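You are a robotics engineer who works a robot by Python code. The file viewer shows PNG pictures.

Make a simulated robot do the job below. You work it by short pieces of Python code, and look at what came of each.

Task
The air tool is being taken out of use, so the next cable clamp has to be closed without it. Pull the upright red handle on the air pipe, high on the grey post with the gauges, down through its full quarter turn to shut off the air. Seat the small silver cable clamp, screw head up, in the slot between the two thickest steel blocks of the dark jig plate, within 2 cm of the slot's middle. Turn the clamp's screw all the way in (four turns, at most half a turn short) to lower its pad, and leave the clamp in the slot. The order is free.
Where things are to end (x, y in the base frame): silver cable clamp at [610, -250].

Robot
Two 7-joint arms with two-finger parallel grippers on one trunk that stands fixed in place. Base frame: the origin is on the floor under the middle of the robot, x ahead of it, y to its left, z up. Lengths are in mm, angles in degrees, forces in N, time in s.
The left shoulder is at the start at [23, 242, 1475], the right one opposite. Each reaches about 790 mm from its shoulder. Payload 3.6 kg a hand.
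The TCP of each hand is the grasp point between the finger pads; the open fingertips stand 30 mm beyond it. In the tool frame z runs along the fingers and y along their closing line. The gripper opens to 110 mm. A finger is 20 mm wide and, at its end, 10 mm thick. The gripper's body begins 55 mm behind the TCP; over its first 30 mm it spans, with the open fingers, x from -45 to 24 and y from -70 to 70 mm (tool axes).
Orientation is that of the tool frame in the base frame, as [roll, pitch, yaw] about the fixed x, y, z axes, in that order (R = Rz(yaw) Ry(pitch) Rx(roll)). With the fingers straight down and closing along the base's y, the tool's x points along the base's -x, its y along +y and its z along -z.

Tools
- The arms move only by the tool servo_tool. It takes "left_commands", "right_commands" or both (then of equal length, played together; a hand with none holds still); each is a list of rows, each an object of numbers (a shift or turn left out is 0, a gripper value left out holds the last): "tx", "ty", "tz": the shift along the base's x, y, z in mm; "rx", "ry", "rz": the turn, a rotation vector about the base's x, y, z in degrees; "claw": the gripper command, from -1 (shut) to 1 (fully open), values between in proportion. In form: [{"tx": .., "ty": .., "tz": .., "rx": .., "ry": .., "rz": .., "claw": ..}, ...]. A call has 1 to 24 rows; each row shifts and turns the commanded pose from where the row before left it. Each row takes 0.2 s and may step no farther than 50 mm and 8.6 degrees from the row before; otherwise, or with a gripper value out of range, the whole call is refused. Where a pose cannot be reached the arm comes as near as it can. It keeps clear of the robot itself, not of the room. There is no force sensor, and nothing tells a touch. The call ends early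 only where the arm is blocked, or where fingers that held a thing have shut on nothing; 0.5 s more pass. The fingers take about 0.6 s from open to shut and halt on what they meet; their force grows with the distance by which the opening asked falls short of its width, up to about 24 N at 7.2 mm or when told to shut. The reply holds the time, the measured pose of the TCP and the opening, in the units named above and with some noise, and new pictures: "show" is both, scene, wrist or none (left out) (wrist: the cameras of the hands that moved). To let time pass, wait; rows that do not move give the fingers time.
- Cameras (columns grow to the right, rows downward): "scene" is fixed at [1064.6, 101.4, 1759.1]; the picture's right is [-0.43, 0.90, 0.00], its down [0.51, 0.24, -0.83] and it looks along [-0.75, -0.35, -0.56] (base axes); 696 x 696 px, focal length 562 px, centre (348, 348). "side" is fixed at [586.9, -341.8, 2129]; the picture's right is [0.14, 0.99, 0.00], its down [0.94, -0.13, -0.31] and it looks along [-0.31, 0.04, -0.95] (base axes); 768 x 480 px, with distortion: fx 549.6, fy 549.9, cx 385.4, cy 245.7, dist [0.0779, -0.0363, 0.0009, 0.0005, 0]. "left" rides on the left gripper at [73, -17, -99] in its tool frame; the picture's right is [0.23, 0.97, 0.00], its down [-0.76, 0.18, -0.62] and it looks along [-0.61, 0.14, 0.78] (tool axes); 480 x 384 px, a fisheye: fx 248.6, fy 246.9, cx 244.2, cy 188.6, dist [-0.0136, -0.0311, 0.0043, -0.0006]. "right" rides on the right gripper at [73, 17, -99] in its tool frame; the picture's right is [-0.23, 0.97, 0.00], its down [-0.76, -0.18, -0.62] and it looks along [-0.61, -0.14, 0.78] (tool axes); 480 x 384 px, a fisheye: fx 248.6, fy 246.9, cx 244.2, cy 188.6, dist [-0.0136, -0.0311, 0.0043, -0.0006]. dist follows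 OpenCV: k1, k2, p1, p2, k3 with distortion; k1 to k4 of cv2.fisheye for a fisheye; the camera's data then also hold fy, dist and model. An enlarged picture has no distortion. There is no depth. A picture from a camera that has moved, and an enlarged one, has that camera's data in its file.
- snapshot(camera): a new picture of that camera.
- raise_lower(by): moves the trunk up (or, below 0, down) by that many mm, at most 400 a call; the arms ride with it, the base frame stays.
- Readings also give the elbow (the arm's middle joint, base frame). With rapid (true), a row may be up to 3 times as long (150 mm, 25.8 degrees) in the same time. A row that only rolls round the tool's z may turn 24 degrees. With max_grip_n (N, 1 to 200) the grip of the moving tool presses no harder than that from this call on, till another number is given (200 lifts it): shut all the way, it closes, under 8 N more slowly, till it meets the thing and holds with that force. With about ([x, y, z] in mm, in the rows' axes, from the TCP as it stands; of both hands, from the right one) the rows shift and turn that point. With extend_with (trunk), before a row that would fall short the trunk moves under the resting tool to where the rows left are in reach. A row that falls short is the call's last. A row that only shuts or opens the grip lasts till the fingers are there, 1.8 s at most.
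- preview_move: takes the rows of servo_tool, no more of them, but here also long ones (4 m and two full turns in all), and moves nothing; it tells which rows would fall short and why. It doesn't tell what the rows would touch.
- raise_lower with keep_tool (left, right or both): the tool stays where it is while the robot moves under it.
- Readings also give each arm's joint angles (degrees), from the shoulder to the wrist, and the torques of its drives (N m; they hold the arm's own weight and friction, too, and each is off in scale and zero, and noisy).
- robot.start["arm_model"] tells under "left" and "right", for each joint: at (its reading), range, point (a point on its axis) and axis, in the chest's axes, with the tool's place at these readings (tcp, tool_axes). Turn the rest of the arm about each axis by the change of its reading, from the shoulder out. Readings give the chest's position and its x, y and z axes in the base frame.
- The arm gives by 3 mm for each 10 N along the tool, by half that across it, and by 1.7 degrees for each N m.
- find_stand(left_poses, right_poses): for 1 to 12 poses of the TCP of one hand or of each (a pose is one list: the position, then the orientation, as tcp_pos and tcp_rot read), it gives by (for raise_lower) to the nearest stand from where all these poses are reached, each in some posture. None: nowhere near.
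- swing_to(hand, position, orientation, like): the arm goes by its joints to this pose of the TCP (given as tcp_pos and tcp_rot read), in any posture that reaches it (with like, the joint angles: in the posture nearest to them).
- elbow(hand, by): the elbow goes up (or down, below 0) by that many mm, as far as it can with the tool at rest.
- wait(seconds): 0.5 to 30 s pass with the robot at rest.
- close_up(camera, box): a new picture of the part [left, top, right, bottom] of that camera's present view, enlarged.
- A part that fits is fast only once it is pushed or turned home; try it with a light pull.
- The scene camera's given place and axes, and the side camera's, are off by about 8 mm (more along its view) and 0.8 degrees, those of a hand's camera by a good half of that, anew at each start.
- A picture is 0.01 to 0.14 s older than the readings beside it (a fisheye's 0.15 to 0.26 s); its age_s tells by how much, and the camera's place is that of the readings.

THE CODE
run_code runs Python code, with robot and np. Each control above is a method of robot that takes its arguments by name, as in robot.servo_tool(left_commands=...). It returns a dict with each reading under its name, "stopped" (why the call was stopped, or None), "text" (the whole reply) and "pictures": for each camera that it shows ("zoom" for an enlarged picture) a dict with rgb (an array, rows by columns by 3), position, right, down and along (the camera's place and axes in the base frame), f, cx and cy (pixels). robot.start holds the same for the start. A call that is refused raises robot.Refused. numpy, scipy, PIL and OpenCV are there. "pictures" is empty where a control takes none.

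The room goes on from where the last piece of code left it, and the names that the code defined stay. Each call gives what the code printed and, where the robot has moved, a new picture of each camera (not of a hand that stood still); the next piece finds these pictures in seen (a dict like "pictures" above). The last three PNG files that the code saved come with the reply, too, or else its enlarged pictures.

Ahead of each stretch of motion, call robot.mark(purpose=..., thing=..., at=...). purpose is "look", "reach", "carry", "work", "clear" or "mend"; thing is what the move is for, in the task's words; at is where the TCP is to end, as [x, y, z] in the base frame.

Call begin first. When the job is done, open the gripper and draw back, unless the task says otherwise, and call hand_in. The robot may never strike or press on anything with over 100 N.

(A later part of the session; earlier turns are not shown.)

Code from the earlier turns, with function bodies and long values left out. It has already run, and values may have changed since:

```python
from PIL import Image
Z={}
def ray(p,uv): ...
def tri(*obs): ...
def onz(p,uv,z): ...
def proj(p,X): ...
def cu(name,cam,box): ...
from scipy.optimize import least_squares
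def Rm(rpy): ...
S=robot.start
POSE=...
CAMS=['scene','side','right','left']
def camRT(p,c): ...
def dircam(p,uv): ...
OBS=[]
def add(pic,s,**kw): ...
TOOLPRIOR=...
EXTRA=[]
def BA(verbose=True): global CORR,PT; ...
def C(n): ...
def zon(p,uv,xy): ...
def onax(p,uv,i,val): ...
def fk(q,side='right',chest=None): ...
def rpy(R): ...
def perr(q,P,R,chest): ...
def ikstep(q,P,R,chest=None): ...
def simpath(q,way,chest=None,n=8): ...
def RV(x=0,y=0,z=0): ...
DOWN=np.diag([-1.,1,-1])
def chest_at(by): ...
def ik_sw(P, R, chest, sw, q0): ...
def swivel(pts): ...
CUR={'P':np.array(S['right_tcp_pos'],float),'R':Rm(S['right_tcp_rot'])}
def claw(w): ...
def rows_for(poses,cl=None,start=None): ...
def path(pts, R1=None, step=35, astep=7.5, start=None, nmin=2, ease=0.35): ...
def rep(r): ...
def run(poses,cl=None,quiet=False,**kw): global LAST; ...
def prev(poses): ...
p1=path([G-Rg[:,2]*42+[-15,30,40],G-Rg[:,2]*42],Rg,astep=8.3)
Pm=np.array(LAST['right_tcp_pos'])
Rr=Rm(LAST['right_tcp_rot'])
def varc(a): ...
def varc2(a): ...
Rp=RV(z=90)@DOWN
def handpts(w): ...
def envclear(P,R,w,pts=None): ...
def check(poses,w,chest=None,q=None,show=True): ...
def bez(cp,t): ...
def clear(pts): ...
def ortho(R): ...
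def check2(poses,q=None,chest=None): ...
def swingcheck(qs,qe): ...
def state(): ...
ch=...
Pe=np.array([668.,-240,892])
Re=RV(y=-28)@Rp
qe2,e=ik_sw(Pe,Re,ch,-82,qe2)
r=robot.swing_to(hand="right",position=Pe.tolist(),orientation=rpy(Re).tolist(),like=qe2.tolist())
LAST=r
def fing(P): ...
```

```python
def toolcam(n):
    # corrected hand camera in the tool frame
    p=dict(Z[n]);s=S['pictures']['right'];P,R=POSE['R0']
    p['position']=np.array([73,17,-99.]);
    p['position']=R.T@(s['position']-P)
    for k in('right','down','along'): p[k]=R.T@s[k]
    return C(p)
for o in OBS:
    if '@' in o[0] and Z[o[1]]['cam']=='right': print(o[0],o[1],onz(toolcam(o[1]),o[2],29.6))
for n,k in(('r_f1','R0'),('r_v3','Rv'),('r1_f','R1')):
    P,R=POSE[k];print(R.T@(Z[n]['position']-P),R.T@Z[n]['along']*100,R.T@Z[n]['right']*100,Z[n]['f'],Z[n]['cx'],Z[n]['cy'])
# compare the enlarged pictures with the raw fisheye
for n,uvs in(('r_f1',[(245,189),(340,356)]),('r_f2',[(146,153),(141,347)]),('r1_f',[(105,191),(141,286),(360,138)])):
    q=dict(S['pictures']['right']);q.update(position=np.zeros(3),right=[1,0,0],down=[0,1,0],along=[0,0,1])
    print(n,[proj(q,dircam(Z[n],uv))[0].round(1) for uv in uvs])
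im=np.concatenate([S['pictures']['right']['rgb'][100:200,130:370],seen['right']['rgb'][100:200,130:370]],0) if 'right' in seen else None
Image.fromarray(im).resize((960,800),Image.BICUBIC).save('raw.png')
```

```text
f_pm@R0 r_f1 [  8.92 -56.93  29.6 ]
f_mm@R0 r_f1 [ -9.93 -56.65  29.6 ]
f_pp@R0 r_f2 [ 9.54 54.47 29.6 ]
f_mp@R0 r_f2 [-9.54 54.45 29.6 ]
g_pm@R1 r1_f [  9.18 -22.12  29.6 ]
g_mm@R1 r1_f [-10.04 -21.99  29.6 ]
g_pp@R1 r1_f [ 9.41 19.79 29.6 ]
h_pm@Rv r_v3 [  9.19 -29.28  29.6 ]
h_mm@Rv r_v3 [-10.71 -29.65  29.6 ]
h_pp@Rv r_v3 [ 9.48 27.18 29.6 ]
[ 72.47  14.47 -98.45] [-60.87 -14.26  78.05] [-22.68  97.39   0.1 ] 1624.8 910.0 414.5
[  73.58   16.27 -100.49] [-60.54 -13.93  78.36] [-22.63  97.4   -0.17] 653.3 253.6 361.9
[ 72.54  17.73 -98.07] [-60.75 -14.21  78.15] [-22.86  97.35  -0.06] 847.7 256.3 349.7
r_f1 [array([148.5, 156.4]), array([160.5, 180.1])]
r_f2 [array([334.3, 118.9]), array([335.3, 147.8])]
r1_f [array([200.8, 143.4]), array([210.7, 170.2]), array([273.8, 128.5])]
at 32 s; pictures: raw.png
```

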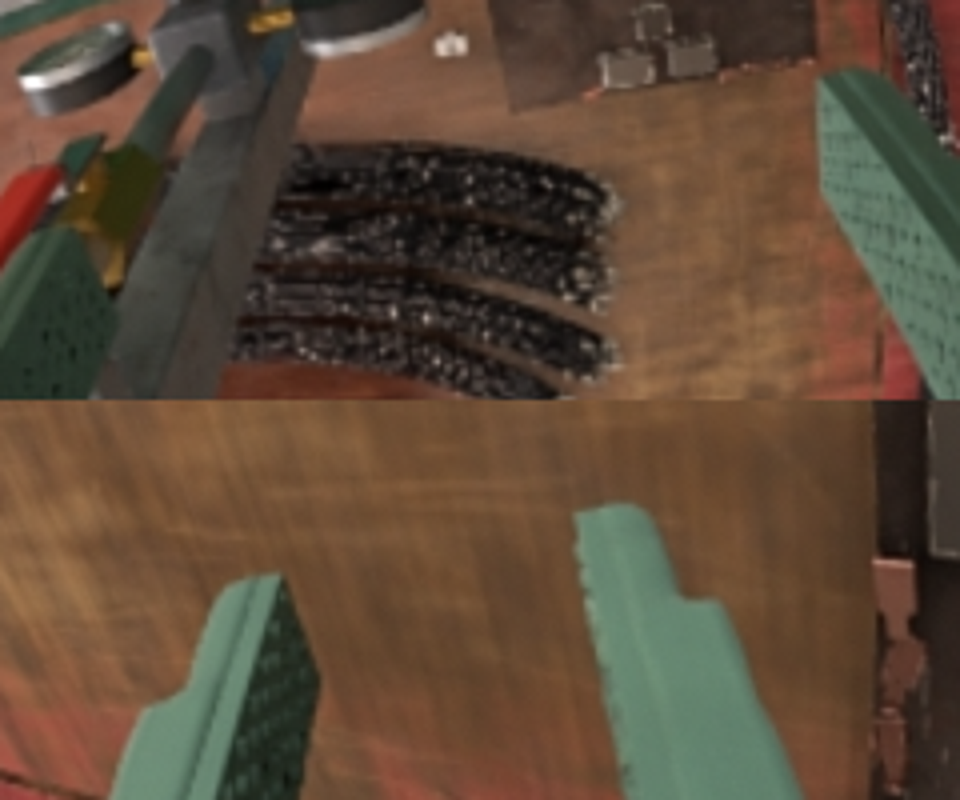

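```python
al=np.array([-.607,-.1415,.782]);al/=np.linalg.norm(al);rt=np.array([al[1],-al[0],0]);rt/=np.linalg.norm(rt);dn=np.cross(al,rt)
MOUNT={'right':(np.array([73,17,-99.]),np.stack([rt,dn,al],1))}
MOUNT['left']=(np.array([73,-17,-99.]),np.stack([rt*[-1,1,1],dn*[1,-1,1],al*[1,-1,1]],1))
print(MOUNT)
PICPOSE={}
for n in Z:
    if Z[n]['cam']=='left': PICPOSE[n]='L0'
    elif Z[n]['cam']=='right': PICPOSE[n]='R1' if n.startswith('r1_') else ('Rv' if n in('r_v3','r_v4') else 'R0')
def tool_from_cam(p):
    Rc=ortho(np.stack([p['right'],p['down'],p['along']],1));t,M=MOUNT[p['cam']];R=Rc@M.T
    return np.array(p['position'])-R@t,R
def meanpose(L): return np.mean([a for a,b in L],0),ortho(np.sum([b for a,b in L],0))
POSE0={'R0':meanpose([POSE['R0'],tool_from_cam(Z['r_f1'])]),'L0':meanpose([POSE['L0'],tool_from_cam(Z['l_jig'])]),
 'Rv':meanpose([POSE['Rv'],tool_from_cam(Z['r_v3']),p1[-1]]),'R1':meanpose([POSE['R1'],tool_from_cam(Z['r1_f']),(Pe,Re)])}
def BA(verbose=True,only=None):
    global CORR,PT,POSE
    names=sorted({o[0].split('@')[0] for o in OBS});pn=sorted(POSE0);o0=24+6*len(pn)
    x0=[np.concatenate([CORR[c] for c in CAMS]),np.zeros(6*len(pn))]
    for n in names:
        if n in PT: x0.append(PT[n])
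        elif n in TOOLPRIOR: x0.append(np.array(TOOLPRIOR[n][0],float))
        else: x0.append(tri(*[(Z[o[1]],o[2]) for o in OBS if o[0]==n])[0])
    x0=np.concatenate(x0)
    D=[dircam(Z[o[1]],o[2]) for o in OBS];pics=sorted({o[1] for o in OBS})
    def unpack(x):
        return {c:x[6*i:6*i+6] for i,c in enumerate(CAMS)},{k:x[24+6*i:30+6*i] for i,k in enumerate(pn)},{n:x[o0+3*i:o0+3+3*i] for i,n in enumerate(names)}
    def poses(Q): return {k:(POSE0[k][0]+Q[k][:3],RV(*Q[k][3:])@POSE0[k][1]) for k in pn}
    def res(x):
        Cc,Q,P=unpack(x);r=[];PS=poses(Q);RT={}
        for k in pics:
            c=Z[k]['cam']
            if c in MOUNT:
                p,R=PS[PICPOSE[k]];t,M=MOUNT[c];RT[k]=(R@M@RV(*Cc[c][:3]),p+R@(t+M@Cc[c][3:]))
            else: RT[k]=camRT(Z[k],Cc[c])
        for (n,pic,uv,s),d in zip(OBS,D):
            if '@' in n:
                a,b=n.split('@');X=PS[b][0]+PS[b][1]@P[a]
            else: X=P[n]
            R,T=RT[pic];c=R.T@(X-T)
            r+=list((c[:2]/c[2]-d[:2]/d[2])*Z[pic]['f']/s)
        for c in CAMS:
            k=1 if c in('scene','side') else .55
            r+=list(Cc[c]/(k*np.array([.5,.5,.5,4.5,4.5,8])))
        for k in pn: r+=list(Q[k]/[.6,.6,.6,.12,.12,.12])
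        for n,(v,s) in TOOLPRIOR.items():
            if n in P: r+=list((P[n]-v)/s)
        for f in EXTRA: r+=list(f(P))
        return np.array(r)
    sol=least_squares(res,x0,max_nfev=8)
    CORR,Q,PT=unpack(sol.x);POSE=poses(Q)
    sd=np.sqrt(np.diag(np.linalg.inv(sol.jac.T@sol.jac)));SC,_,SP=unpack(sd)
    if verbose:
        for c in CAMS: print(c,CORR[c],SC[c])
        for k in pn: print(k,POSE[k][0],Q[k])
        for n in names:
            if only is None or n.startswith(only): print(n,PT[n],SP[n])
    r=sol.fun[:2*len(OBS)].reshape(-1,2)
    print('rms',np.sqrt((r**2).mean()),[(o[0],o[1],q.round(1)) for o,q in zip(OBS,r) if abs(q).max()>2])
def toolcam(n):
    p=dict(Z[n]);t,M=MOUNT['right'];c=CORR['right'];p['position']=t+M@c[3:];p['right'],p['down'],p['along']=(M@RV(*c[:3])).T;return p
def basecam(n,pose):
    p=toolcam(n);P,R=pose;p['position']=P+R@p['position']
    for k in('right','down','along'): p[k]=R@p[k]
    return p
BA(only=('A','B','c_','head','f_','p_'))
```

```text
{'right': (array([ 73.,  17., -99.]), array([[-0.23, -0.76, -0.61],
       [ 0.97, -0.18, -0.14],
       [ 0.  , -0.62,  0.78]])), 'left': (array([ 73., -17., -99.]), array([[ 0.23, -0.76, -0.61],
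       [ 0.97,  0.18,  0.14],
       [ 0.  , -0.62,  0.78]]))}
scene [ 0.   -0.5  -0.07 -0.3  -4.86 -2.58] [0.11 0.1  0.05 1.62 2.02 0.96]
side [ 0.29  0.26 -0.06  1.9  -3.75 -4.58] [0.07 0.08 0.08 1.16 1.12 1.05]
right [-0.22  0.25 -0.37  1.7  -0.15  6.24] [0.13 0.11 0.1  0.33 0.45 0.59]
left [-0.35 -0.18  0.29 -1.01  1.1   5.41] [0.16 0.15 0.16 2.16 2.19 2.74]
L0 [ 285.68   -7.94 1592.96] [ 0.34 -0.1  -0.27  0.04 -0.04 -0.06]
R0 [ 304.68 -382.77 1530.05] [-0.09  0.36  0.14 -0.05 -0.03  0.14]
R1 [ 667.56 -239.85  892.06] [-0.19  0.1  -0.11  0.06  0.06 -0.05]
Rv [ 293.41 -539.54 1398.22] [ 0.01 -0.39  0.12  0.    0.   -0.02]
A_mp [ 591.69 -264.07  780.2 ] [0.8  0.68 1.51]
A_pm [ 621.1  -307.1   779.32] [0.79 0.67 1.58]
A_pp [ 621.21 -264.45  779.72] [0.78 0.69 1.43]
B_mm [ 590.45 -246.53  779.63] [0.79 0.7  1.45]
B_mp [ 589.91 -205.38  780.16] [0.8  0.73 1.36]
B_pm [ 620.21 -246.11  779.82] [0.79 0.7  1.39]
B_pp [ 620.07 -205.44  780.65] [0.79 0.73 1.34]
c_mm [ 542.7  -452.78  777.07] [0.88 0.8  1.52]
c_mp [ 542.81 -427.11  777.61] [0.87 0.78 1.5 ]
c_pm [ 558.07 -452.82  777.31] [0.87 0.8  1.51]
c_pp [ 558.03 -427.13  777.07] [0.86 0.78 1.5 ]
f_mm [ -9.59 -55.7   29.99] [0.16 0.19 0.45]
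f_mp [-9.56 55.72 30.02] [0.17 0.2  0.45]
f_pm [  9.55 -55.72  29.99] [0.17 0.2  0.45]
f_pp [ 9.57 55.72 30.  ] [0.14 0.18 0.44]
head [ 549.92 -440.09  783.5 ] [0.84 0.76 1.41]
p_mm [ 447.81 -400.16  767.41] [0.92 0.85 1.39]
p_mp [447.9  -99.91 767.33] [0.94 0.8  1.41]
p_pm [ 633.24 -400.19  767.4 ] [0.88 0.84 1.4 ]
p_pp [633.24 -99.99 767.51] [0.88 0.78 1.41]
rms 0.47666925827938483 [('p_pp', 'r_jig', array([-0.7, -2.7])), ('head', 'r_jig', array([-0.,  2.]))]
at 32 s; pictures: none, as the robot has not moved
```

```python
robot.mark(purpose="reach",thing="silver cable clamp",at=[550,-440,809])
ps=path([[585,-310,855],[550,-440,848],[550,-440,828]],Rp,step=38)
print(len(ps),prev(ps))
k=[i for i,p in enumerate(ps) if p[0][1]<-365][0]+1
r=run(ps[:k],claw(28));c=state()
if r['stopped'] is None and min(c)>110:
    r=run(ps[k:]);state()
    cu("r2_c","right",[190,70,280,160]);cu("sc2_c","scene",[180,500,260,580])
```

```text
11 every row is in reach
stop None t 33.9 tcp [569.9, -381.3, 851.3] [-167.7, 0.0, -90.0] w 28.2
  cmd [ 571.3 -380.9  850.5] rot err [-0. -0.  0.] q [45.1, 12.3, 12.1, 87.8, 65.6, -145.8, -44.9] tau [18.73, 4.16, 0.79, 5.2, -0.06, -0.02, -0.07] elbow [284.2, -315.5, 898.7] chest [69.2, -0.1, 1142.4]
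  sw -87 clear [124, 147, 309, 168]
stop None t 35.3 tcp [550.5, -440.3, 827.2] [179.9, -0.1, -89.8] w 28.2
  cmd [ 550. -440.  828.] rot err [-0.1  0.1  0.2] q [49.7, 16.4, 16.0, 73.5, 67.2, -153.6, -46.9] tau [19.25, 6.36, -0.12, 5.77, -0.09, -0.03, -0.15] elbow [294.1, -338.2, 923.2] chest [69.2, -0.1, 1142.4]
  sw -88 clear [119, 102, 329, 139]
at 35 s; pictures: scene, right, side, r2_c.png, sc2_c.png
```

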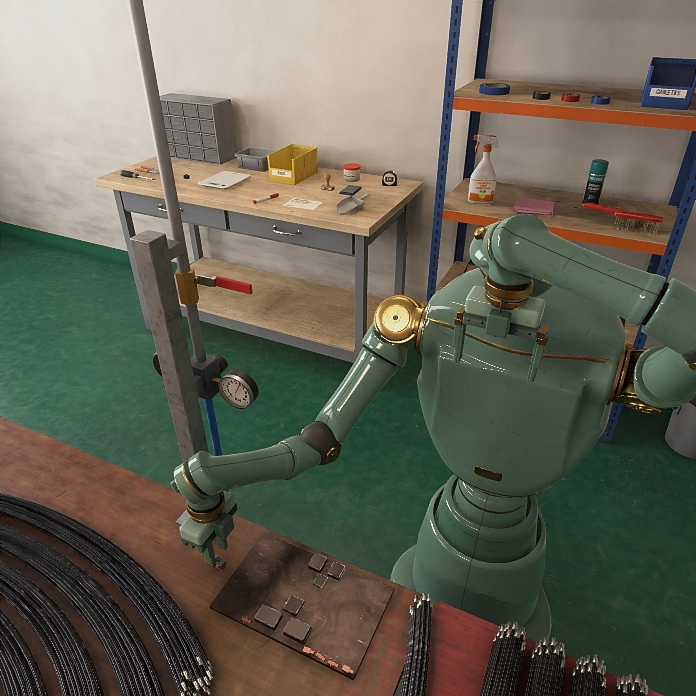

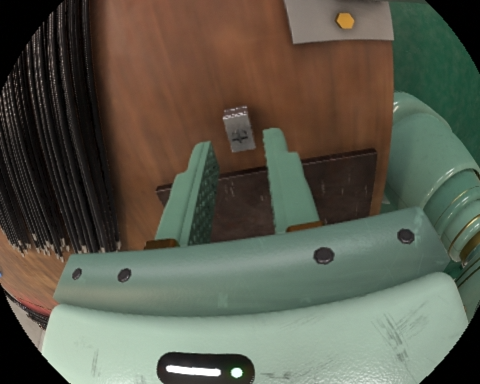

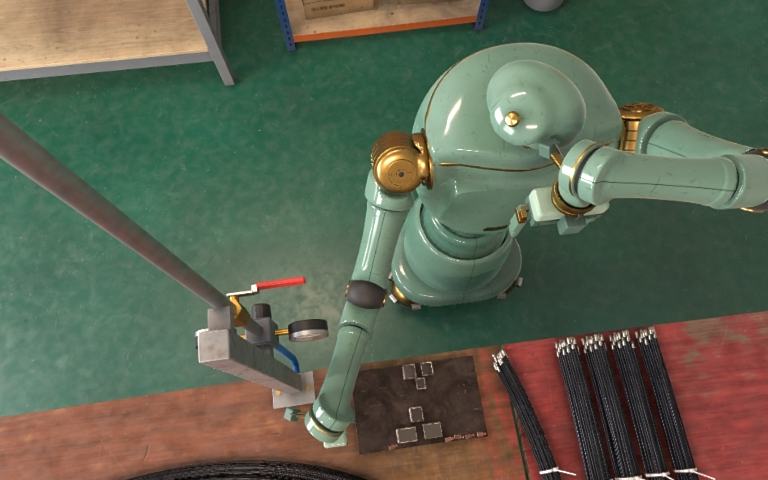

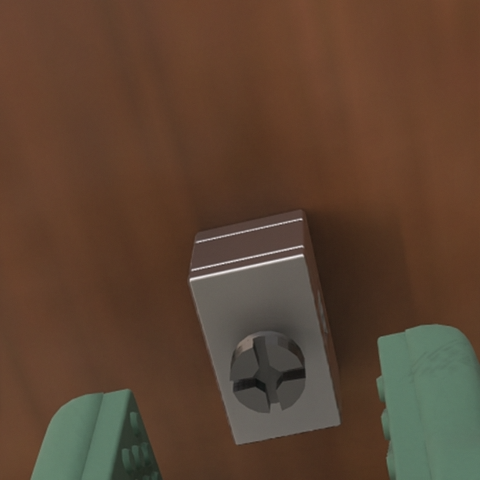

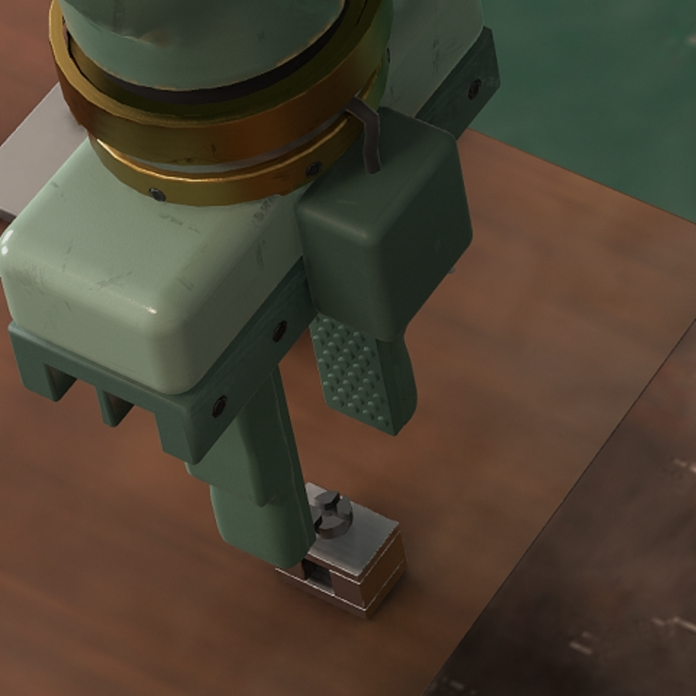

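```python
def regpose(k,pics):
    POSE0[k]=meanpose([(np.array(LAST['right_tcp_pos']),Rm(LAST['right_tcp_rot'])),tool_from_cam(Z[pics[0]]),(CUR['P'].copy(),CUR['R'].copy())])
    for n in pics: PICPOSE[n]=k
def addfing(pre,w):
    for k in('pm','mm','pp','mp'):
        v=TOOLPRIOR['f_'+k][0];TOOLPRIOR[pre+k]=([v[0],np.sign(v[1])*(w/2+.7),30],10)
    EXTRA.append(lambda P:np.concatenate([(P[pre+k]-P['f_'+k]+[0,(1 if k[1]=='p' else -1)*(110-w)/2,0])/.12 for k in('pm','mm','pp','mp')]))
cu("r2_w","right",[140,10,400,215])
regpose('R2',['r2_c','r2_w']);addfing('i_',28.2)
add('r2_c',1.2,c_pm=(189,279),c_mm=(304,255),c_mp=(341,424),c_pp=(235,445),head=(268,375),i_pm__R2=(130,389),i_pp__R2=(377,337))
add('sc2_c',2,s1__R2=(220,406),s2__R2=(280,331),s4__R2=(475,90),i_mp__R2=(393,436),i_pp__R2=(326,405))
add('sc2_c',2,c_mp=(399,524),c_pp=(361,577))
BA(only=('A','B','c_','head','f_pp'))
cu("sc2_z","scene",[200,542,236,578]);cu("r2_z","right",[215,103,265,153])
```

```text
Traceback (most recent call last):
  File "code41", line 14, in <module>
    BA(only=('A','B','c_','head','f_pp'))
    ~~^^^^^^^^^^^^^^^^^^^^^^^^^^^^^^^^^^^
  File "code39", line 50, in BA
    sol=least_squares(res,x0,max_nfev=8)
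  File "code39", line 48, in res
    for f in EXTRA: r+=list(f(P))
                            ~^^^
  File "code41", line 8, in <lambda>
    EXTRA.append(lambda P:np.concatenate([(P[pre+k]-P['f_'+k]+[0,(1 if k[1]=='p' else -1)*(110-w)/2,0])/.12 for k in('pm','mm','pp','mp')]))
                                           ~^^^^^^^
KeyError: 'i_mm'
at 35 s; pictures: r2_w.png
```

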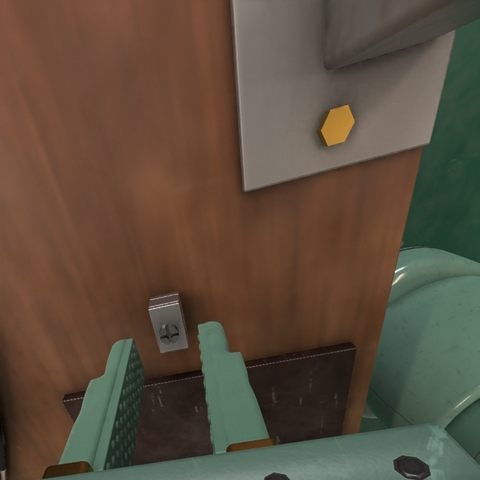

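```python
EXTRA.pop()
def addfing(pre,w):
    for k in('pm','mm','pp','mp'):
        v=TOOLPRIOR['f_'+k][0];TOOLPRIOR[pre+k]=([v[0],np.sign(v[1])*(w/2+.7),30],10)
    EXTRA.append(lambda P:np.concatenate([(P[pre+k]-P['f_'+k]+[0,(1 if k[1]=='p' else -1)*(110-w)/2,0])/.12 for k in('pm','mm','pp','mp') if pre+k in P]))
addfing('i_',28.2)
add('r2_w',1,bolt=(337,125),p_mp=(356,347),p_pp=(62,402))
BA(only=('A','B','c_','head','f_pp','p_'))
cu("sc2_z","scene",[200,542,236,578]);cu("r2_z","right",[215,103,265,153])
```

```text
scene [ -1.22   0.71   0.72 -20.21 -25.31  -3.71] [0.09 0.09 0.05 1.53 1.75 0.89]
side [ -0.17  -0.65  -0.47  16.8  -10.08   2.94] [0.05 0.07 0.07 1.07 0.94 1.  ]
right [ -6.69   1.29  -0.76  -1.13 -16.27  -4.11] [0.11 0.1  0.1  0.29 0.41 0.51]
left [ 1.22  0.95 -1.8  -3.87 -1.67 16.32] [0.16 0.15 0.16 2.2  2.19 2.66]
L0 [ 283.34  -10.06 1593.2 ] [-2.   -2.22 -0.03 -0.01  0.16  0.29]
R0 [ 297.42 -379.35 1529.08] [-7.35  3.78 -0.83 -1.24  6.07  1.22]
R1 [ 672.03 -245.9   891.28] [ 4.28 -5.95 -0.9   0.25 -0.16 -0.29]
R2 [ 555.74 -439.2   831.13] [5.67 1.21 3.85 6.85 0.51 0.12]
Rv [ 292.98 -535.87 1395.59] [-0.41  3.28 -2.51 -0.05 -0.11 -0.16]
A_mp [ 594.07 -269.16  771.82] [0.62 0.58 1.26]
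A_pm [ 625.64 -312.37  776.39] [0.59 0.55 1.3 ]
A_pp [ 624.69 -268.97  774.96] [0.61 0.58 1.2 ]
B_mm [ 592.42 -251.02  771.32] [0.63 0.59 1.23]
B_mp [ 591.49 -208.9   773.21] [0.65 0.62 1.18]
B_pm [ 623.4  -250.22  774.83] [0.62 0.6  1.18]
B_pp [ 622.97 -208.87  776.31] [0.64 0.62 1.16]
c_mm [ 547.69 -451.33  785.67] [0.5  0.51 0.77]
c_mp [ 548.14 -424.38  787.8 ] [0.49 0.5  0.73]
c_pm [ 562.86 -451.42  786.06] [0.5  0.51 0.76]
c_pp [ 563.79 -424.23  788.15] [0.49 0.5  0.72]
f_pp [11.44 57.22 29.9 ] [0.13 0.13 0.41]
head [ 554.74 -439.05  792.18] [0.49 0.5  0.74]
p_mm [ 441.74 -416.6   710.73] [0.73 0.74 1.09]
p_mp [ 425.87 -111.02  707.02] [0.79 0.71 1.11]
p_pm [ 631.63 -414.89  713.48] [0.7  0.72 1.11]
p_pp [ 636.9  -109.96  709.47] [0.74 0.68 1.11]
rms 11.970949635641892 [('c_mm', 'sc_clamp', array([-0.2, -6.3])), ('c_mp', 'sc_clamp', array([ 2.9, -7.7])), ('c_pp', 'sc_clamp', array([ 2.3, -7.1])), ('c_pm', 'sc_clamp', array([ 0.5, -6.1])), ('head', 'sc_clamp', array([ 0.6, -6.3])), ('c_mm', 'sd_clamp', array([8.3, 1.3])), ('c_mp', 'sd_clamp', array([11.5,  2.3])), ('c_pp', 'sd_clamp', array([12.1,  3.1])), ('c_pm', 'sd_clamp', array([8., 1.])), ('head', 'sd_clamp', array([6.8, 0.4])), ('p_mm', 'sc_jig', array([-5. , 25.5])), ('p_mp', 'sc_jig', array([-4.1,  2. ])), ('p_pp', 'sc_jig', array([-5.6, 29.4])), ('p_pm', 'sc_jig', array([ 3.2, 29.1])), ('bolt', 'sc_jig', array([-2.4,  4. ])), ('p_mm', 'sd_jig', array([-11.3,  -3.8])), ('p_mp', 'sd_jig', array([-22.1, -18.6])), ('p_pp', 'sd_jig', array([-18.7,   6.4])), ('p_pm', 'sd_jig', array([-12.2,  -6.9])), ('bolt', 'sd_jig', array([8.3, 1.8])), ('p_mm', 'r_jig', array([  0.4, -12.7])), ('p_mp', 'r_jig', array([ -9.9, -14.4])), ('p_pp', 'r_jig', array([-16.7,  -0.9])), ('p_pm', 'r_jig', array([ -4.6, -16.4])), ('head',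 'r_jig', array([14., 12.])), ('p_mm', 'l_jig', array([ 8.1, -9.3])), ('p_mp', 'l_jig', array([  1.1, -10.3])), ('p_pp', 'l_jig', array([-7.3,  4. ])), ('p_pm', 'l_jig', array([ -1.5, -11.4])), ('head', 'l_jig', array([-6.7, 13.2])), ('bolt', 'l_jig', array([ 4. , 11.8])), ('t_pm', 'sc_valve', array([-2.5, -0.9])), ('t_pp', 'sd_valve', array([-2.9, -1.9])), ('t_pm', 'sd_valve', array([-2.6, -3. ])), ('t_mp', 'sd_valve', array([-3.4, -3.3])), ('t_pp', 'r_post', array([ 2.9, -0.1])), ('t_pm', 'r_post', array([ 4.1, -1.1])), ('t_mp', 'r_post', array([3.5, 0.5])), ('lev_bot', 'sc_valve', array([-6. , -0.3])), ('lev_bot', 'r_valve', array([ 9.3, -1.8])), ('lev_bot', 'sd_valve', array([-5.5, -7. ])), ('f_pm@R0', 'sc_rh', array([ 2.1, -5. ])), ('f_mp@R0', 'sc_rh', array([8. , 1.9])), ('s1@R0', 'sc_rh', array([-1.6,  4.9])), ('s3@R0', 'sc_rh', array([0.9, 5.7])), ('s4@R0', 'sc_rh', array([1.6, 7.9])), ('f_mm@L0', 'sc_lh', array([-3.3,  1.2])), ('f_pm@L0', 'sc_lh', array([-2.7, -0.5])), ('f_mm@R0', 'sd_rh', array([-5.4, -8.9])), ('f_mp@R0', 'sd_rh', array([ -1.1, -11.5])), ('s1@R0', 'sd_rh', array([0.4, 5.4])), ('s2@R0', 'sd_rh', array([0.4, 5.5])), ('s3@R0', 'sd_rh', array([-0.5,  3.8])), ('s4@R0', 'sd_rh', array([-0.1,  5.1])), ('s2@L0', 'sd_lh', array([2.2, 0.6])), ('f_mp@L0', 'sd_lh', array([ 3.7, -1. ])), ('f_pm@R0', 'r_f1', array([ 3.9, -4.7])), ('f_mm@R0', 'r_f1', array([ 7. , -1.9])), ('f_pp@R0', 'r_f2', array([-3.5,  5.6])), ('f_mp@R0', 'r_f2', array([-7. ,  7.1])), ('A_pp', 'sc_slot', array([ 2.2, -0.4])), ('B_mm', 'sc_slot', array([ 2.2, -0. ])), ('B_mp', 'sc_slot', array([ 4.1, -3.1])), ('B_pp', 'sc_slot', array([ 5.1, -3.6])), ('B_pm', 'sc_slot', array([ 2.8, -0.8])), ('C_pp', 'sc_slot', array([ 2.7, -1.4])), ('A_mp', 'sd_slot', array([-2.7,  1.1])), ('A_pp', 'sd_slot',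 array([-1.9,  3.7])), ('A_pm', 'sd_slot', array([-4.1,  4.8])), ('B_mm', 'sd_slot', array([-2.7,  1.7])), ('B_pp', 'sd_slot', array([0. , 3.6])), ('B_pm', 'sd_slot', array([-1.8,  3.4])), ('A_pm', 'r1_blk', array([4.3, 3.5])), ('B_mp', 'r1_blk', array([-4.1, -3.6])), ('B_pp', 'r1_blk', array([-2.9, -4.9])), ('C_pp', 'r1_blk', array([-2.3, -1.1])), ('s1@R1', 'sc1_h', array([6.5, 1.2])), ('s2@R1', 'sc1_h', array([5.8, 1.2])), ('g_mp@R1', 'sc1_h', array([ 3.4, -0.3])), ('t_mp', 'r_v3', array([-1. , -3.8])), ('s1@Rv', 'sc_v3', array([-3.7, -2.6])), ('s2@Rv', 'sc_v3', array([-3.5, -2.3])), ('s3@Rv', 'sc_v3', array([-2.9, -2.3])), ('s4@Rv', 'sc_v3', array([-2.7, -2.6])), ('h_pp@Rv', 'sc_v3', array([0.6, 6.1])), ('h_mp@Rv', 'sc_v3', array([-1.2,  3. ])), ('c_mp', 'r2_c', array([-5.4, -4. ])), ('c_pp', 'r2_c', array([-4.6, -3.9])), ('head', 'r2_c', array([ 1.4, -4.4])), ('i_pp@R2', 'r2_c', array([3.1, 0.9])), ('s1@R2', 'sc2_c', array([-8.2, -2.8])), ('s2@R2', 'sc2_c', array([-9. , -3.6])), ('s4@R2', 'sc2_c', array([-12.9,  -7.1])), ('i_mp@R2', 'sc2_c', array([10.2,  1. ])), ('i_pp@R2', 'sc2_c', array([4.1, 3.1])), ('c_mp', 'sc2_c', array([ 1.9, -7.3])), ('c_pp', 'sc2_c', array([ 1.5, -6.5])), ('bolt', 'r2_w', array([ 6.4, -3.5])), ('p_mp', 'r2_w', array([-56.3, 103. ])), ('p_pp', 'r2_w', array([98.4, 67.4]))]
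at 35 s; pictures: sc2_z.png, r2_z.png
```

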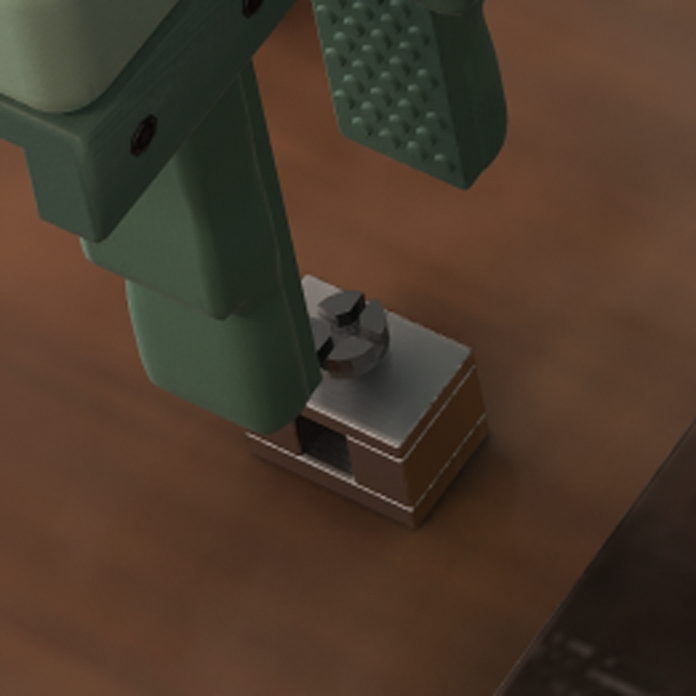

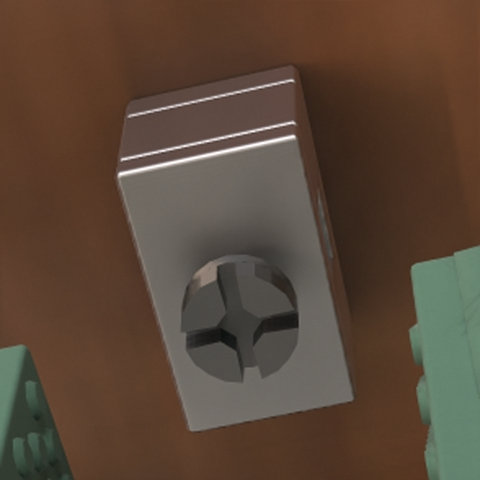

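```python
OBS[:]=[o for o in OBS if o[1]!='r2_w']
add('r2_w',1,bolt=(337,125),p_mm=(356,347),p_pm=(62,402))
BA(False);BA(only=('A','B','c_','head','f_pp','p_'))
```

```text
rms 0.4860113170424524 [('p_pp', 'r_jig', array([-0.7, -2.7])), ('head', 'r_jig', array([-0. ,  2.2]))]
scene [-0.06 -0.52 -0.07  0.01 -5.83 -2.62] [0.09 0.09 0.05 1.5  1.77 0.88]
side [ 0.29  0.22 -0.07  2.38 -3.75 -4.67] [0.05 0.07 0.07 1.09 0.96 1.  ]
right [-0.21  0.24 -0.38  1.77 -0.06  6.12] [0.12 0.1  0.1  0.29 0.4  0.49]
left [-0.32 -0.16  0.27 -1.05  0.96  5.52] [0.16 0.15 0.16 2.16 2.18 2.71]
L0 [ 285.65   -8.   1593.09] [ 0.31 -0.15 -0.13  0.03 -0.05 -0.05]
R0 [ 304.62 -382.74 1530.08] [-0.15  0.39  0.17 -0.08 -0.04  0.14]
R1 [ 667.66 -240.07  891.91] [-0.08 -0.11 -0.27  0.05  0.04 -0.04]
R2 [ 550.02 -440.15  827.36] [-0.04  0.26  0.08 -0.03  0.09 -0.02]
Rv [ 293.45 -539.57 1398.12] [ 0.06 -0.42  0.02 -0.   -0.01 -0.03]
A_mp [ 591.74 -264.27  779.44] [0.61 0.56 1.29]
A_pm [ 621.21 -307.38  778.52] [0.59 0.55 1.34]
A_pp [ 621.32 -264.64  779.02] [0.6  0.57 1.22]
B_mm [ 590.5  -246.71  778.91] [0.62 0.58 1.24]
B_mp [ 589.96 -205.51  779.5 ] [0.64 0.6  1.18]
B_pm [ 620.31 -246.28  779.14] [0.61 0.58 1.19]
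B_pp [ 620.16 -205.56  780.02] [0.64 0.61 1.16]
c_mm [ 542.68 -453.13  776.21] [0.5  0.49 0.84]
c_mp [ 542.69 -427.64  776.14] [0.5  0.49 0.77]
c_pm [ 558.09 -453.27  776.28] [0.5  0.49 0.82]
c_pp [ 558.25 -427.52  776.08] [0.5  0.49 0.77]
f_pp [ 9.58 55.8  30.  ] [0.12 0.13 0.42]
head [ 550.22 -440.58  782.6 ] [0.5  0.49 0.79]
p_mm [ 447.78 -400.75  766.42] [0.63 0.61 0.86]
p_mp [ 447.76 -100.04  766.34] [0.74 0.66 0.9 ]
p_pm [ 633.41 -400.48  766.46] [0.62 0.6  0.87]
p_pp [ 633.23 -100.08  766.52] [0.72 0.64 0.9 ]
rms 0.4860115780660679 [('p_pp', 'r_jig', array([-0.7, -2.7])), ('head', 'r_jig', array([-0. ,  2.2]))]
at 35 s; pictures: none, as the robot has not moved
```

```python
Gp=np.array([550.3,-440.3,808.0])
robot.mark(purpose="reach",thing="silver cable clamp",at=Gp.tolist())
ps=path([Gp],Rp,step=9)
r=run(ps+[(Gp,Rp),(Gp,Rp)],[claw(20)]+[None]*len(ps)+[-1]);state()
cu("r3_c","right",[195,105,285,195]);cu("sc3_z","scene",[200,542,236,578])
```

```text
stop None t 36.8 tcp [551.5, -440.6, 808.1] [179.8, -0.2, -89.8] w 8.8
  cmd [ 550.3 -440.3  808. ] rot err [-0.2  0.2  0.2] q [48.1, 18.4, 12.7, 71.1, 64.7, -145.3, -51.1] tau [17.52, 5.26, 0.67, 5.19, -0.01, 0.01, -0.06] elbow [288.8, -344.6, 919.2] chest [69.1, -0.2, 1142.4]
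  sw -83 clear [128, 100, 331, 133]
at 37 s; pictures: scene, right, side, r3_c.png, sc3_z.png
```

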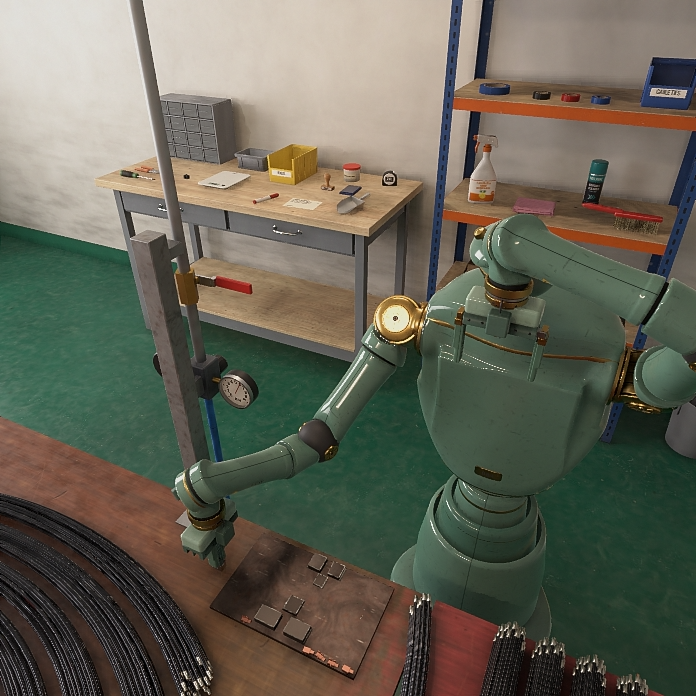

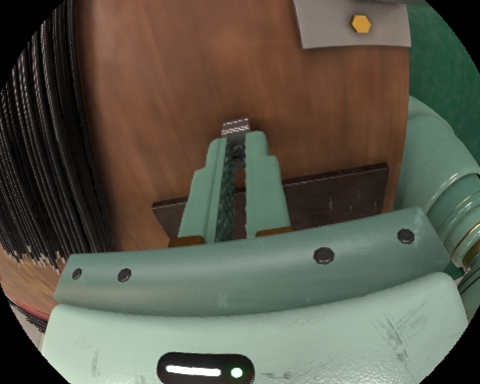

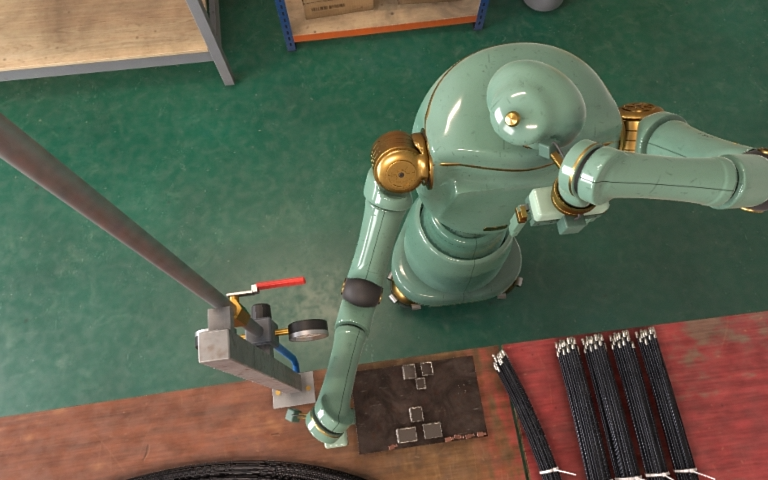

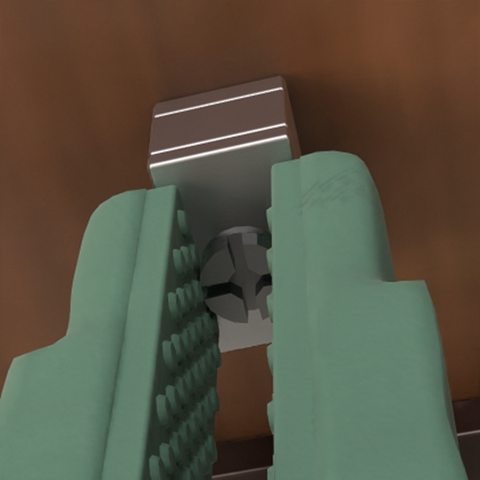

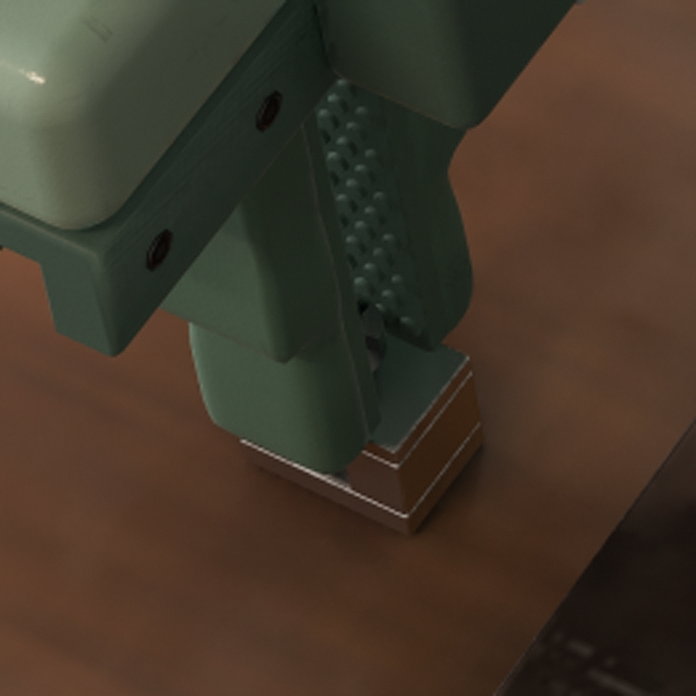

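```python
t=toolcam('r3_c')
for z in(31,32): print([onz(t,u,z) for u in[(148,167),(288,137),(220,351),(270,343)]],onz(t,(243,277),z-6.4))
Rs=RV(z=180)@DOWN
SL=np.array([605.7,-255.3,814.4])
robot.mark(purpose="carry",thing="silver cable clamp",at=SL.tolist())
up=[(Gp+[0,0,5],Rp),(Gp+[0,2,15],Rp)]
ps=up+path([Gp+[4,25,38],[590,-300,842],[605.7,-255.3,842],[605.7,-255.3,833]],Rs,start=up[-1],astep=8.2,ease=.25)
print(len(ps),prev(ps));print([p[0].round(0).tolist() for p in ps])
r=run(ps);state()
cu("r4_c","right",[195,85,285,175]);cu("r4_w","right",[140,50,340,250]);cu("sc4_z","scene",[245,585,320,660])
```

```text
[array([11.82, -7.9 , 31.  ]), array([11.9 ,  7.71, 31.  ]), array([-13.42,  -6.07,  31.  ]), array([-13.6 ,   0.09,  31.  ])] [-0.21 -0.01 24.6 ]
[array([11.36, -8.11, 32.  ]), array([11.44,  7.63, 32.  ]), array([-14.07,  -6.26,  32.  ]), array([-14.26,  -0.05,  32.  ])] [-0.79 -0.16 25.6 ]
16 every row is in reach
[[550.0, -440.0, 813.0], [550.0, -438.0, 823.0], [552.0, -432.0, 828.0], [554.0, -422.0, 831.0], [558.0, -408.0, 835.0], [563.0, -391.0, 838.0], [569.0, -370.0, 840.0], [576.0, -347.0, 841.0], [584.0, -324.0, 841.0], [590.0, -302.0, 841.0], [596.0, -285.0, 840.0], [600.0, -273.0, 839.0], [603.0, -264.0, 838.0], [605.0, -259.0, 836.0], [605.0, -256.0, 835.0], [606.0, -255.0, 833.0]]
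stop None t 40.5 tcp [605.6, -254.0, 833.1] [-179.9, -0.1, 0.1] w 8.8
  cmd [ 605.7 -255.3  833. ] rot err [ 0.1 -0.1  0.1] q [56.9, 9.8, -13.1, 68.2, 75.4, -145.3, -113.2] tau [21.28, 1.53, 1.94, 6.2, 0.06, -0.06, -0.07] elbow [328.2, -288.9, 943.8] chest [69.3, -0.1, 1142.4]
  sw -73 clear [196, 237, 327, 240]
at 40 s; pictures: scene, right, side, r4_c.png, r4_w.png, sc4_z.png
```

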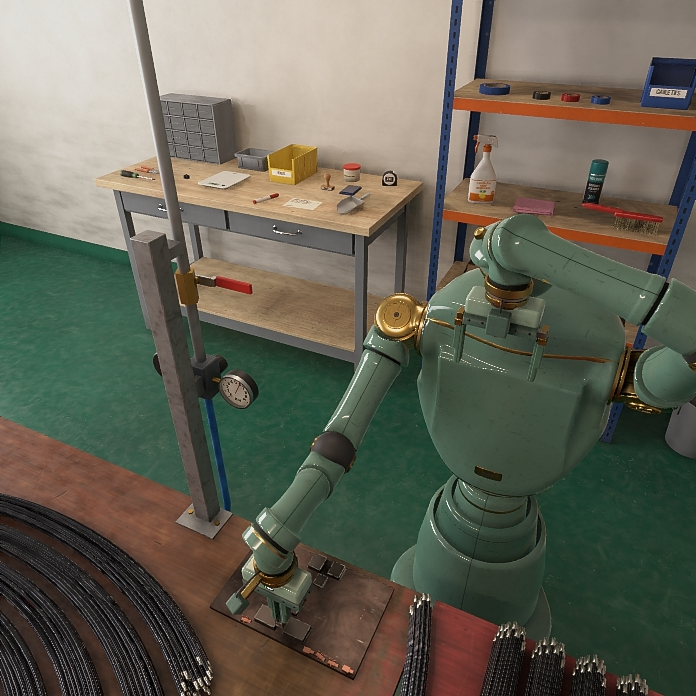

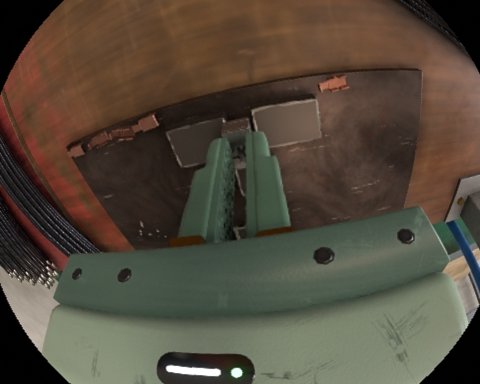

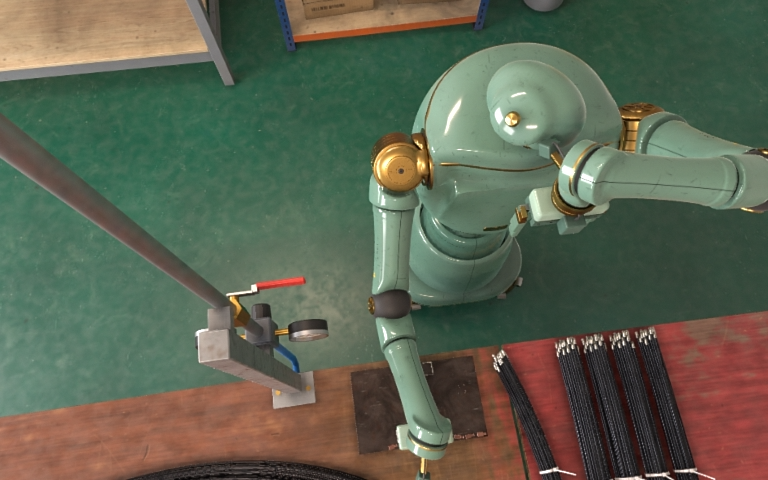

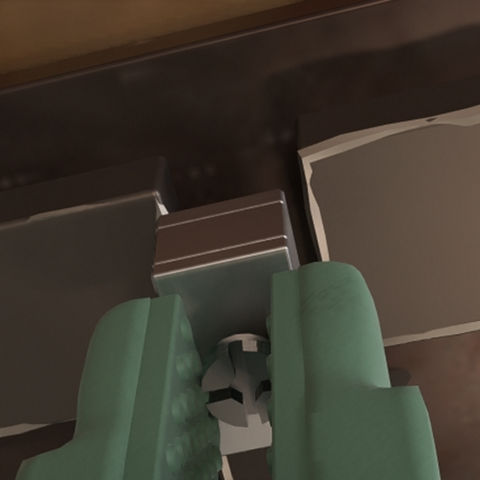

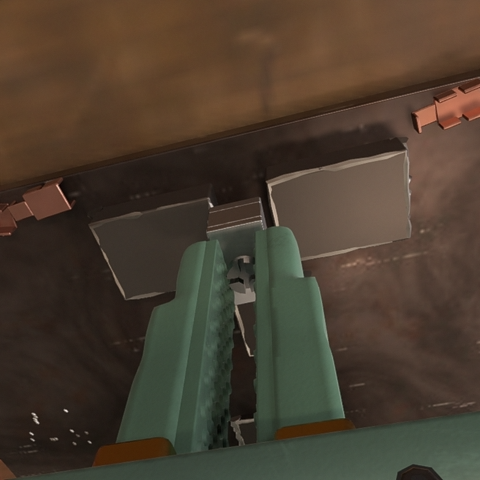

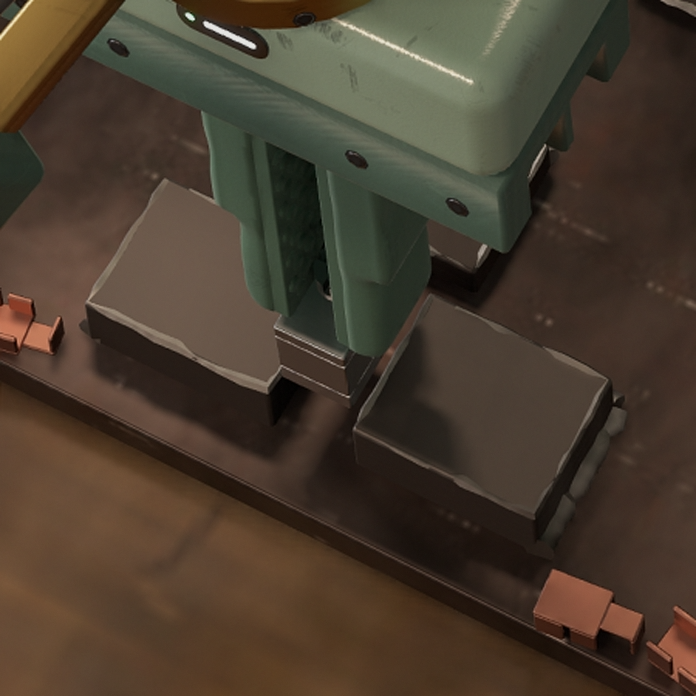

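```python
cu("r4_pl","right",[300,55,440,175])
regpose('R4',['r4_c','r4_w','r4_pl'])
add('r4_c',1.5,A_pp=(298,150),B_pm=(159,190))
add('r4_w',1.2,A_pm=(406,151),B_pp=(89,224),B_mp=(125,300))
TOOLPRIOR['k1']=([12,-8,31],5);TOOLPRIOR['k2']=([12,8,31],5);TOOLPRIOR['k3']=([12,-8,47],5);TOOLPRIOR['k4']=([12,8,47],5)
add('r4_c',1.5,k1__R4=(152,277),k2__R4=(288,248),k3__R4=(159,214),k4__R4=(283,189))
add('sc4_z',2,k1__R4=(346,360),k2__R4=(274,324),k3__R4=(350,407),k4__R4=(280,372))
BA(only=('A','B','k'))
P,R=POSE['R4']
for k in('k1','k2','k3','k4'): print(k,P+R@PT[k])
```

```text
scene [-0.03 -0.54 -0.09  0.34 -5.53 -2.29] [0.09 0.09 0.04 1.48 1.75 0.83]
side [ 0.32  0.21 -0.08  2.57 -3.45 -4.63] [0.05 0.07 0.07 1.07 0.93 1.  ]
right [-0.19  0.24 -0.39  1.8   0.03  5.9 ] [0.12 0.1  0.09 0.29 0.4  0.47]
left [-0.31 -0.15  0.27 -1.01  0.93  5.32] [0.16 0.15 0.16 2.15 2.18 2.7 ]
L0 [ 285.6    -8.04 1593.05] [ 0.26 -0.19 -0.17  0.03 -0.04 -0.05]
R0 [ 304.61 -382.73 1530.06] [-0.16  0.4   0.15 -0.08 -0.03  0.15]
R1 [ 667.33 -240.    891.84] [-0.42 -0.04 -0.33  0.06  0.05 -0.04]
R2 [ 549.66 -440.1   827.4 ] [-0.4   0.32  0.12 -0.02  0.1  -0.01]
R4 [ 606.94 -254.71  833.01] [ 0.73 -0.08  0.02  0.   -0.02  0.  ]
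Rv [ 293.47 -539.59 1398.18] [ 0.07 -0.44  0.08  0.   -0.01 -0.03]
A_mp [ 591.24 -264.28  779.52] [0.54 0.5  1.25]
A_pm [ 620.58 -307.21  778.55] [0.49 0.45 1.12]
A_pp [ 620.88 -264.63  778.92] [0.49 0.41 1.07]
B_mm [ 590.01 -246.71  779.  ] [0.55 0.52 1.21]
B_mp [ 589.37 -205.68  779.47] [0.55 0.5  0.97]
B_pm [ 619.81 -246.27  779.22] [0.49 0.43 1.03]
B_pp [ 619.7  -205.64  779.81] [0.51 0.51 0.97]
k1 [11.4  -8.08 31.87] [0.48 0.24 1.05]
k2 [11.75  7.87 31.14] [0.58 0.2  1.26]
k3 [12.24 -8.09 47.35] [0.47 0.24 1.1 ]
k4 [12.24  7.6  46.84] [0.55 0.2  1.3 ]
rms 0.47273147537131355 [('p_pp', 'r_jig', array([-0.7, -2.7])), ('head', 'r_jig', array([-0. ,  2.2]))]
k1 [ 618.4  -246.61  801.16]
k2 [ 618.76 -262.55  801.89]
k3 [ 619.27 -246.58  785.69]
k4 [ 619.28 -262.27  786.19]
at 40 s; pictures: r4_pl.png
```

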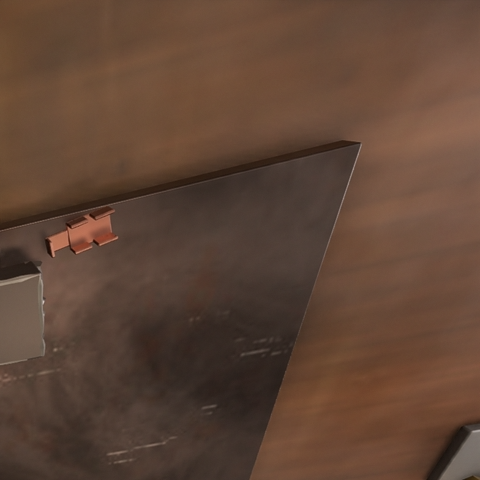

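```python
SL=np.array([605.4,-256.3,814.3])
robot.mark(purpose="carry",thing="silver cable clamp",at=SL.tolist())
tau0=np.array(LAST['right_joint torques'])
r=run([(np.r_[SL[:2],z],Rs) for z in(831,828.5,825.5,822)])
d=np.array(r['right_joint torques'])-tau0;print(d)
if r['stopped'] is None and d[0]>-3.5 and r['right_tcp_pos'][2]<824.5:
    r=run([(np.r_[SL[:2],z],Rs) for z in(818.5,816,814.3)])
cu("r5_c","right",[195,95,285,185]);cu("sc5_z","scene",[262,600,302,640])
```

```text
stop None t 41.6 tcp [605.2, -256.2, 821.8] [-179.9, -0.1, 0.0] w 8.8
  cmd [ 605.4 -256.3  822. ] rot err [ 0.1 -0.1  0. ] q [56.1, 10.4, -13.8, 67.7, 73.7, -142.1, -115.4] tau [21.67, 1.29, 1.95, 5.69, -0.04, -0.01, -0.1] elbow [324.4, -291.8, 940.6] chest [69.3, -0.1, 1142.4]
[ 0.39 -0.24  0.01 -0.51 -0.1   0.05 -0.03]
stop None t 42.4 tcp [605.4, -255.6, 815.4] [179.9, 0.0, -0.1] w 8.8
  cmd [ 605.4 -256.3  814.3] rot err [-0.1  0.  -0.1] q [55.9, 10.6, -14.5, 66.9, 72.4, -139.7, -116.9] tau [21.56, 1.94, 1.67, 4.94, -0.21, -0.03, -0.11] elbow [328.0, -292.3, 936.4] chest [69.2, -0.1, 1142.4]
at 42 s; pictures: scene, right, side, r5_c.png, sc5_z.png
```

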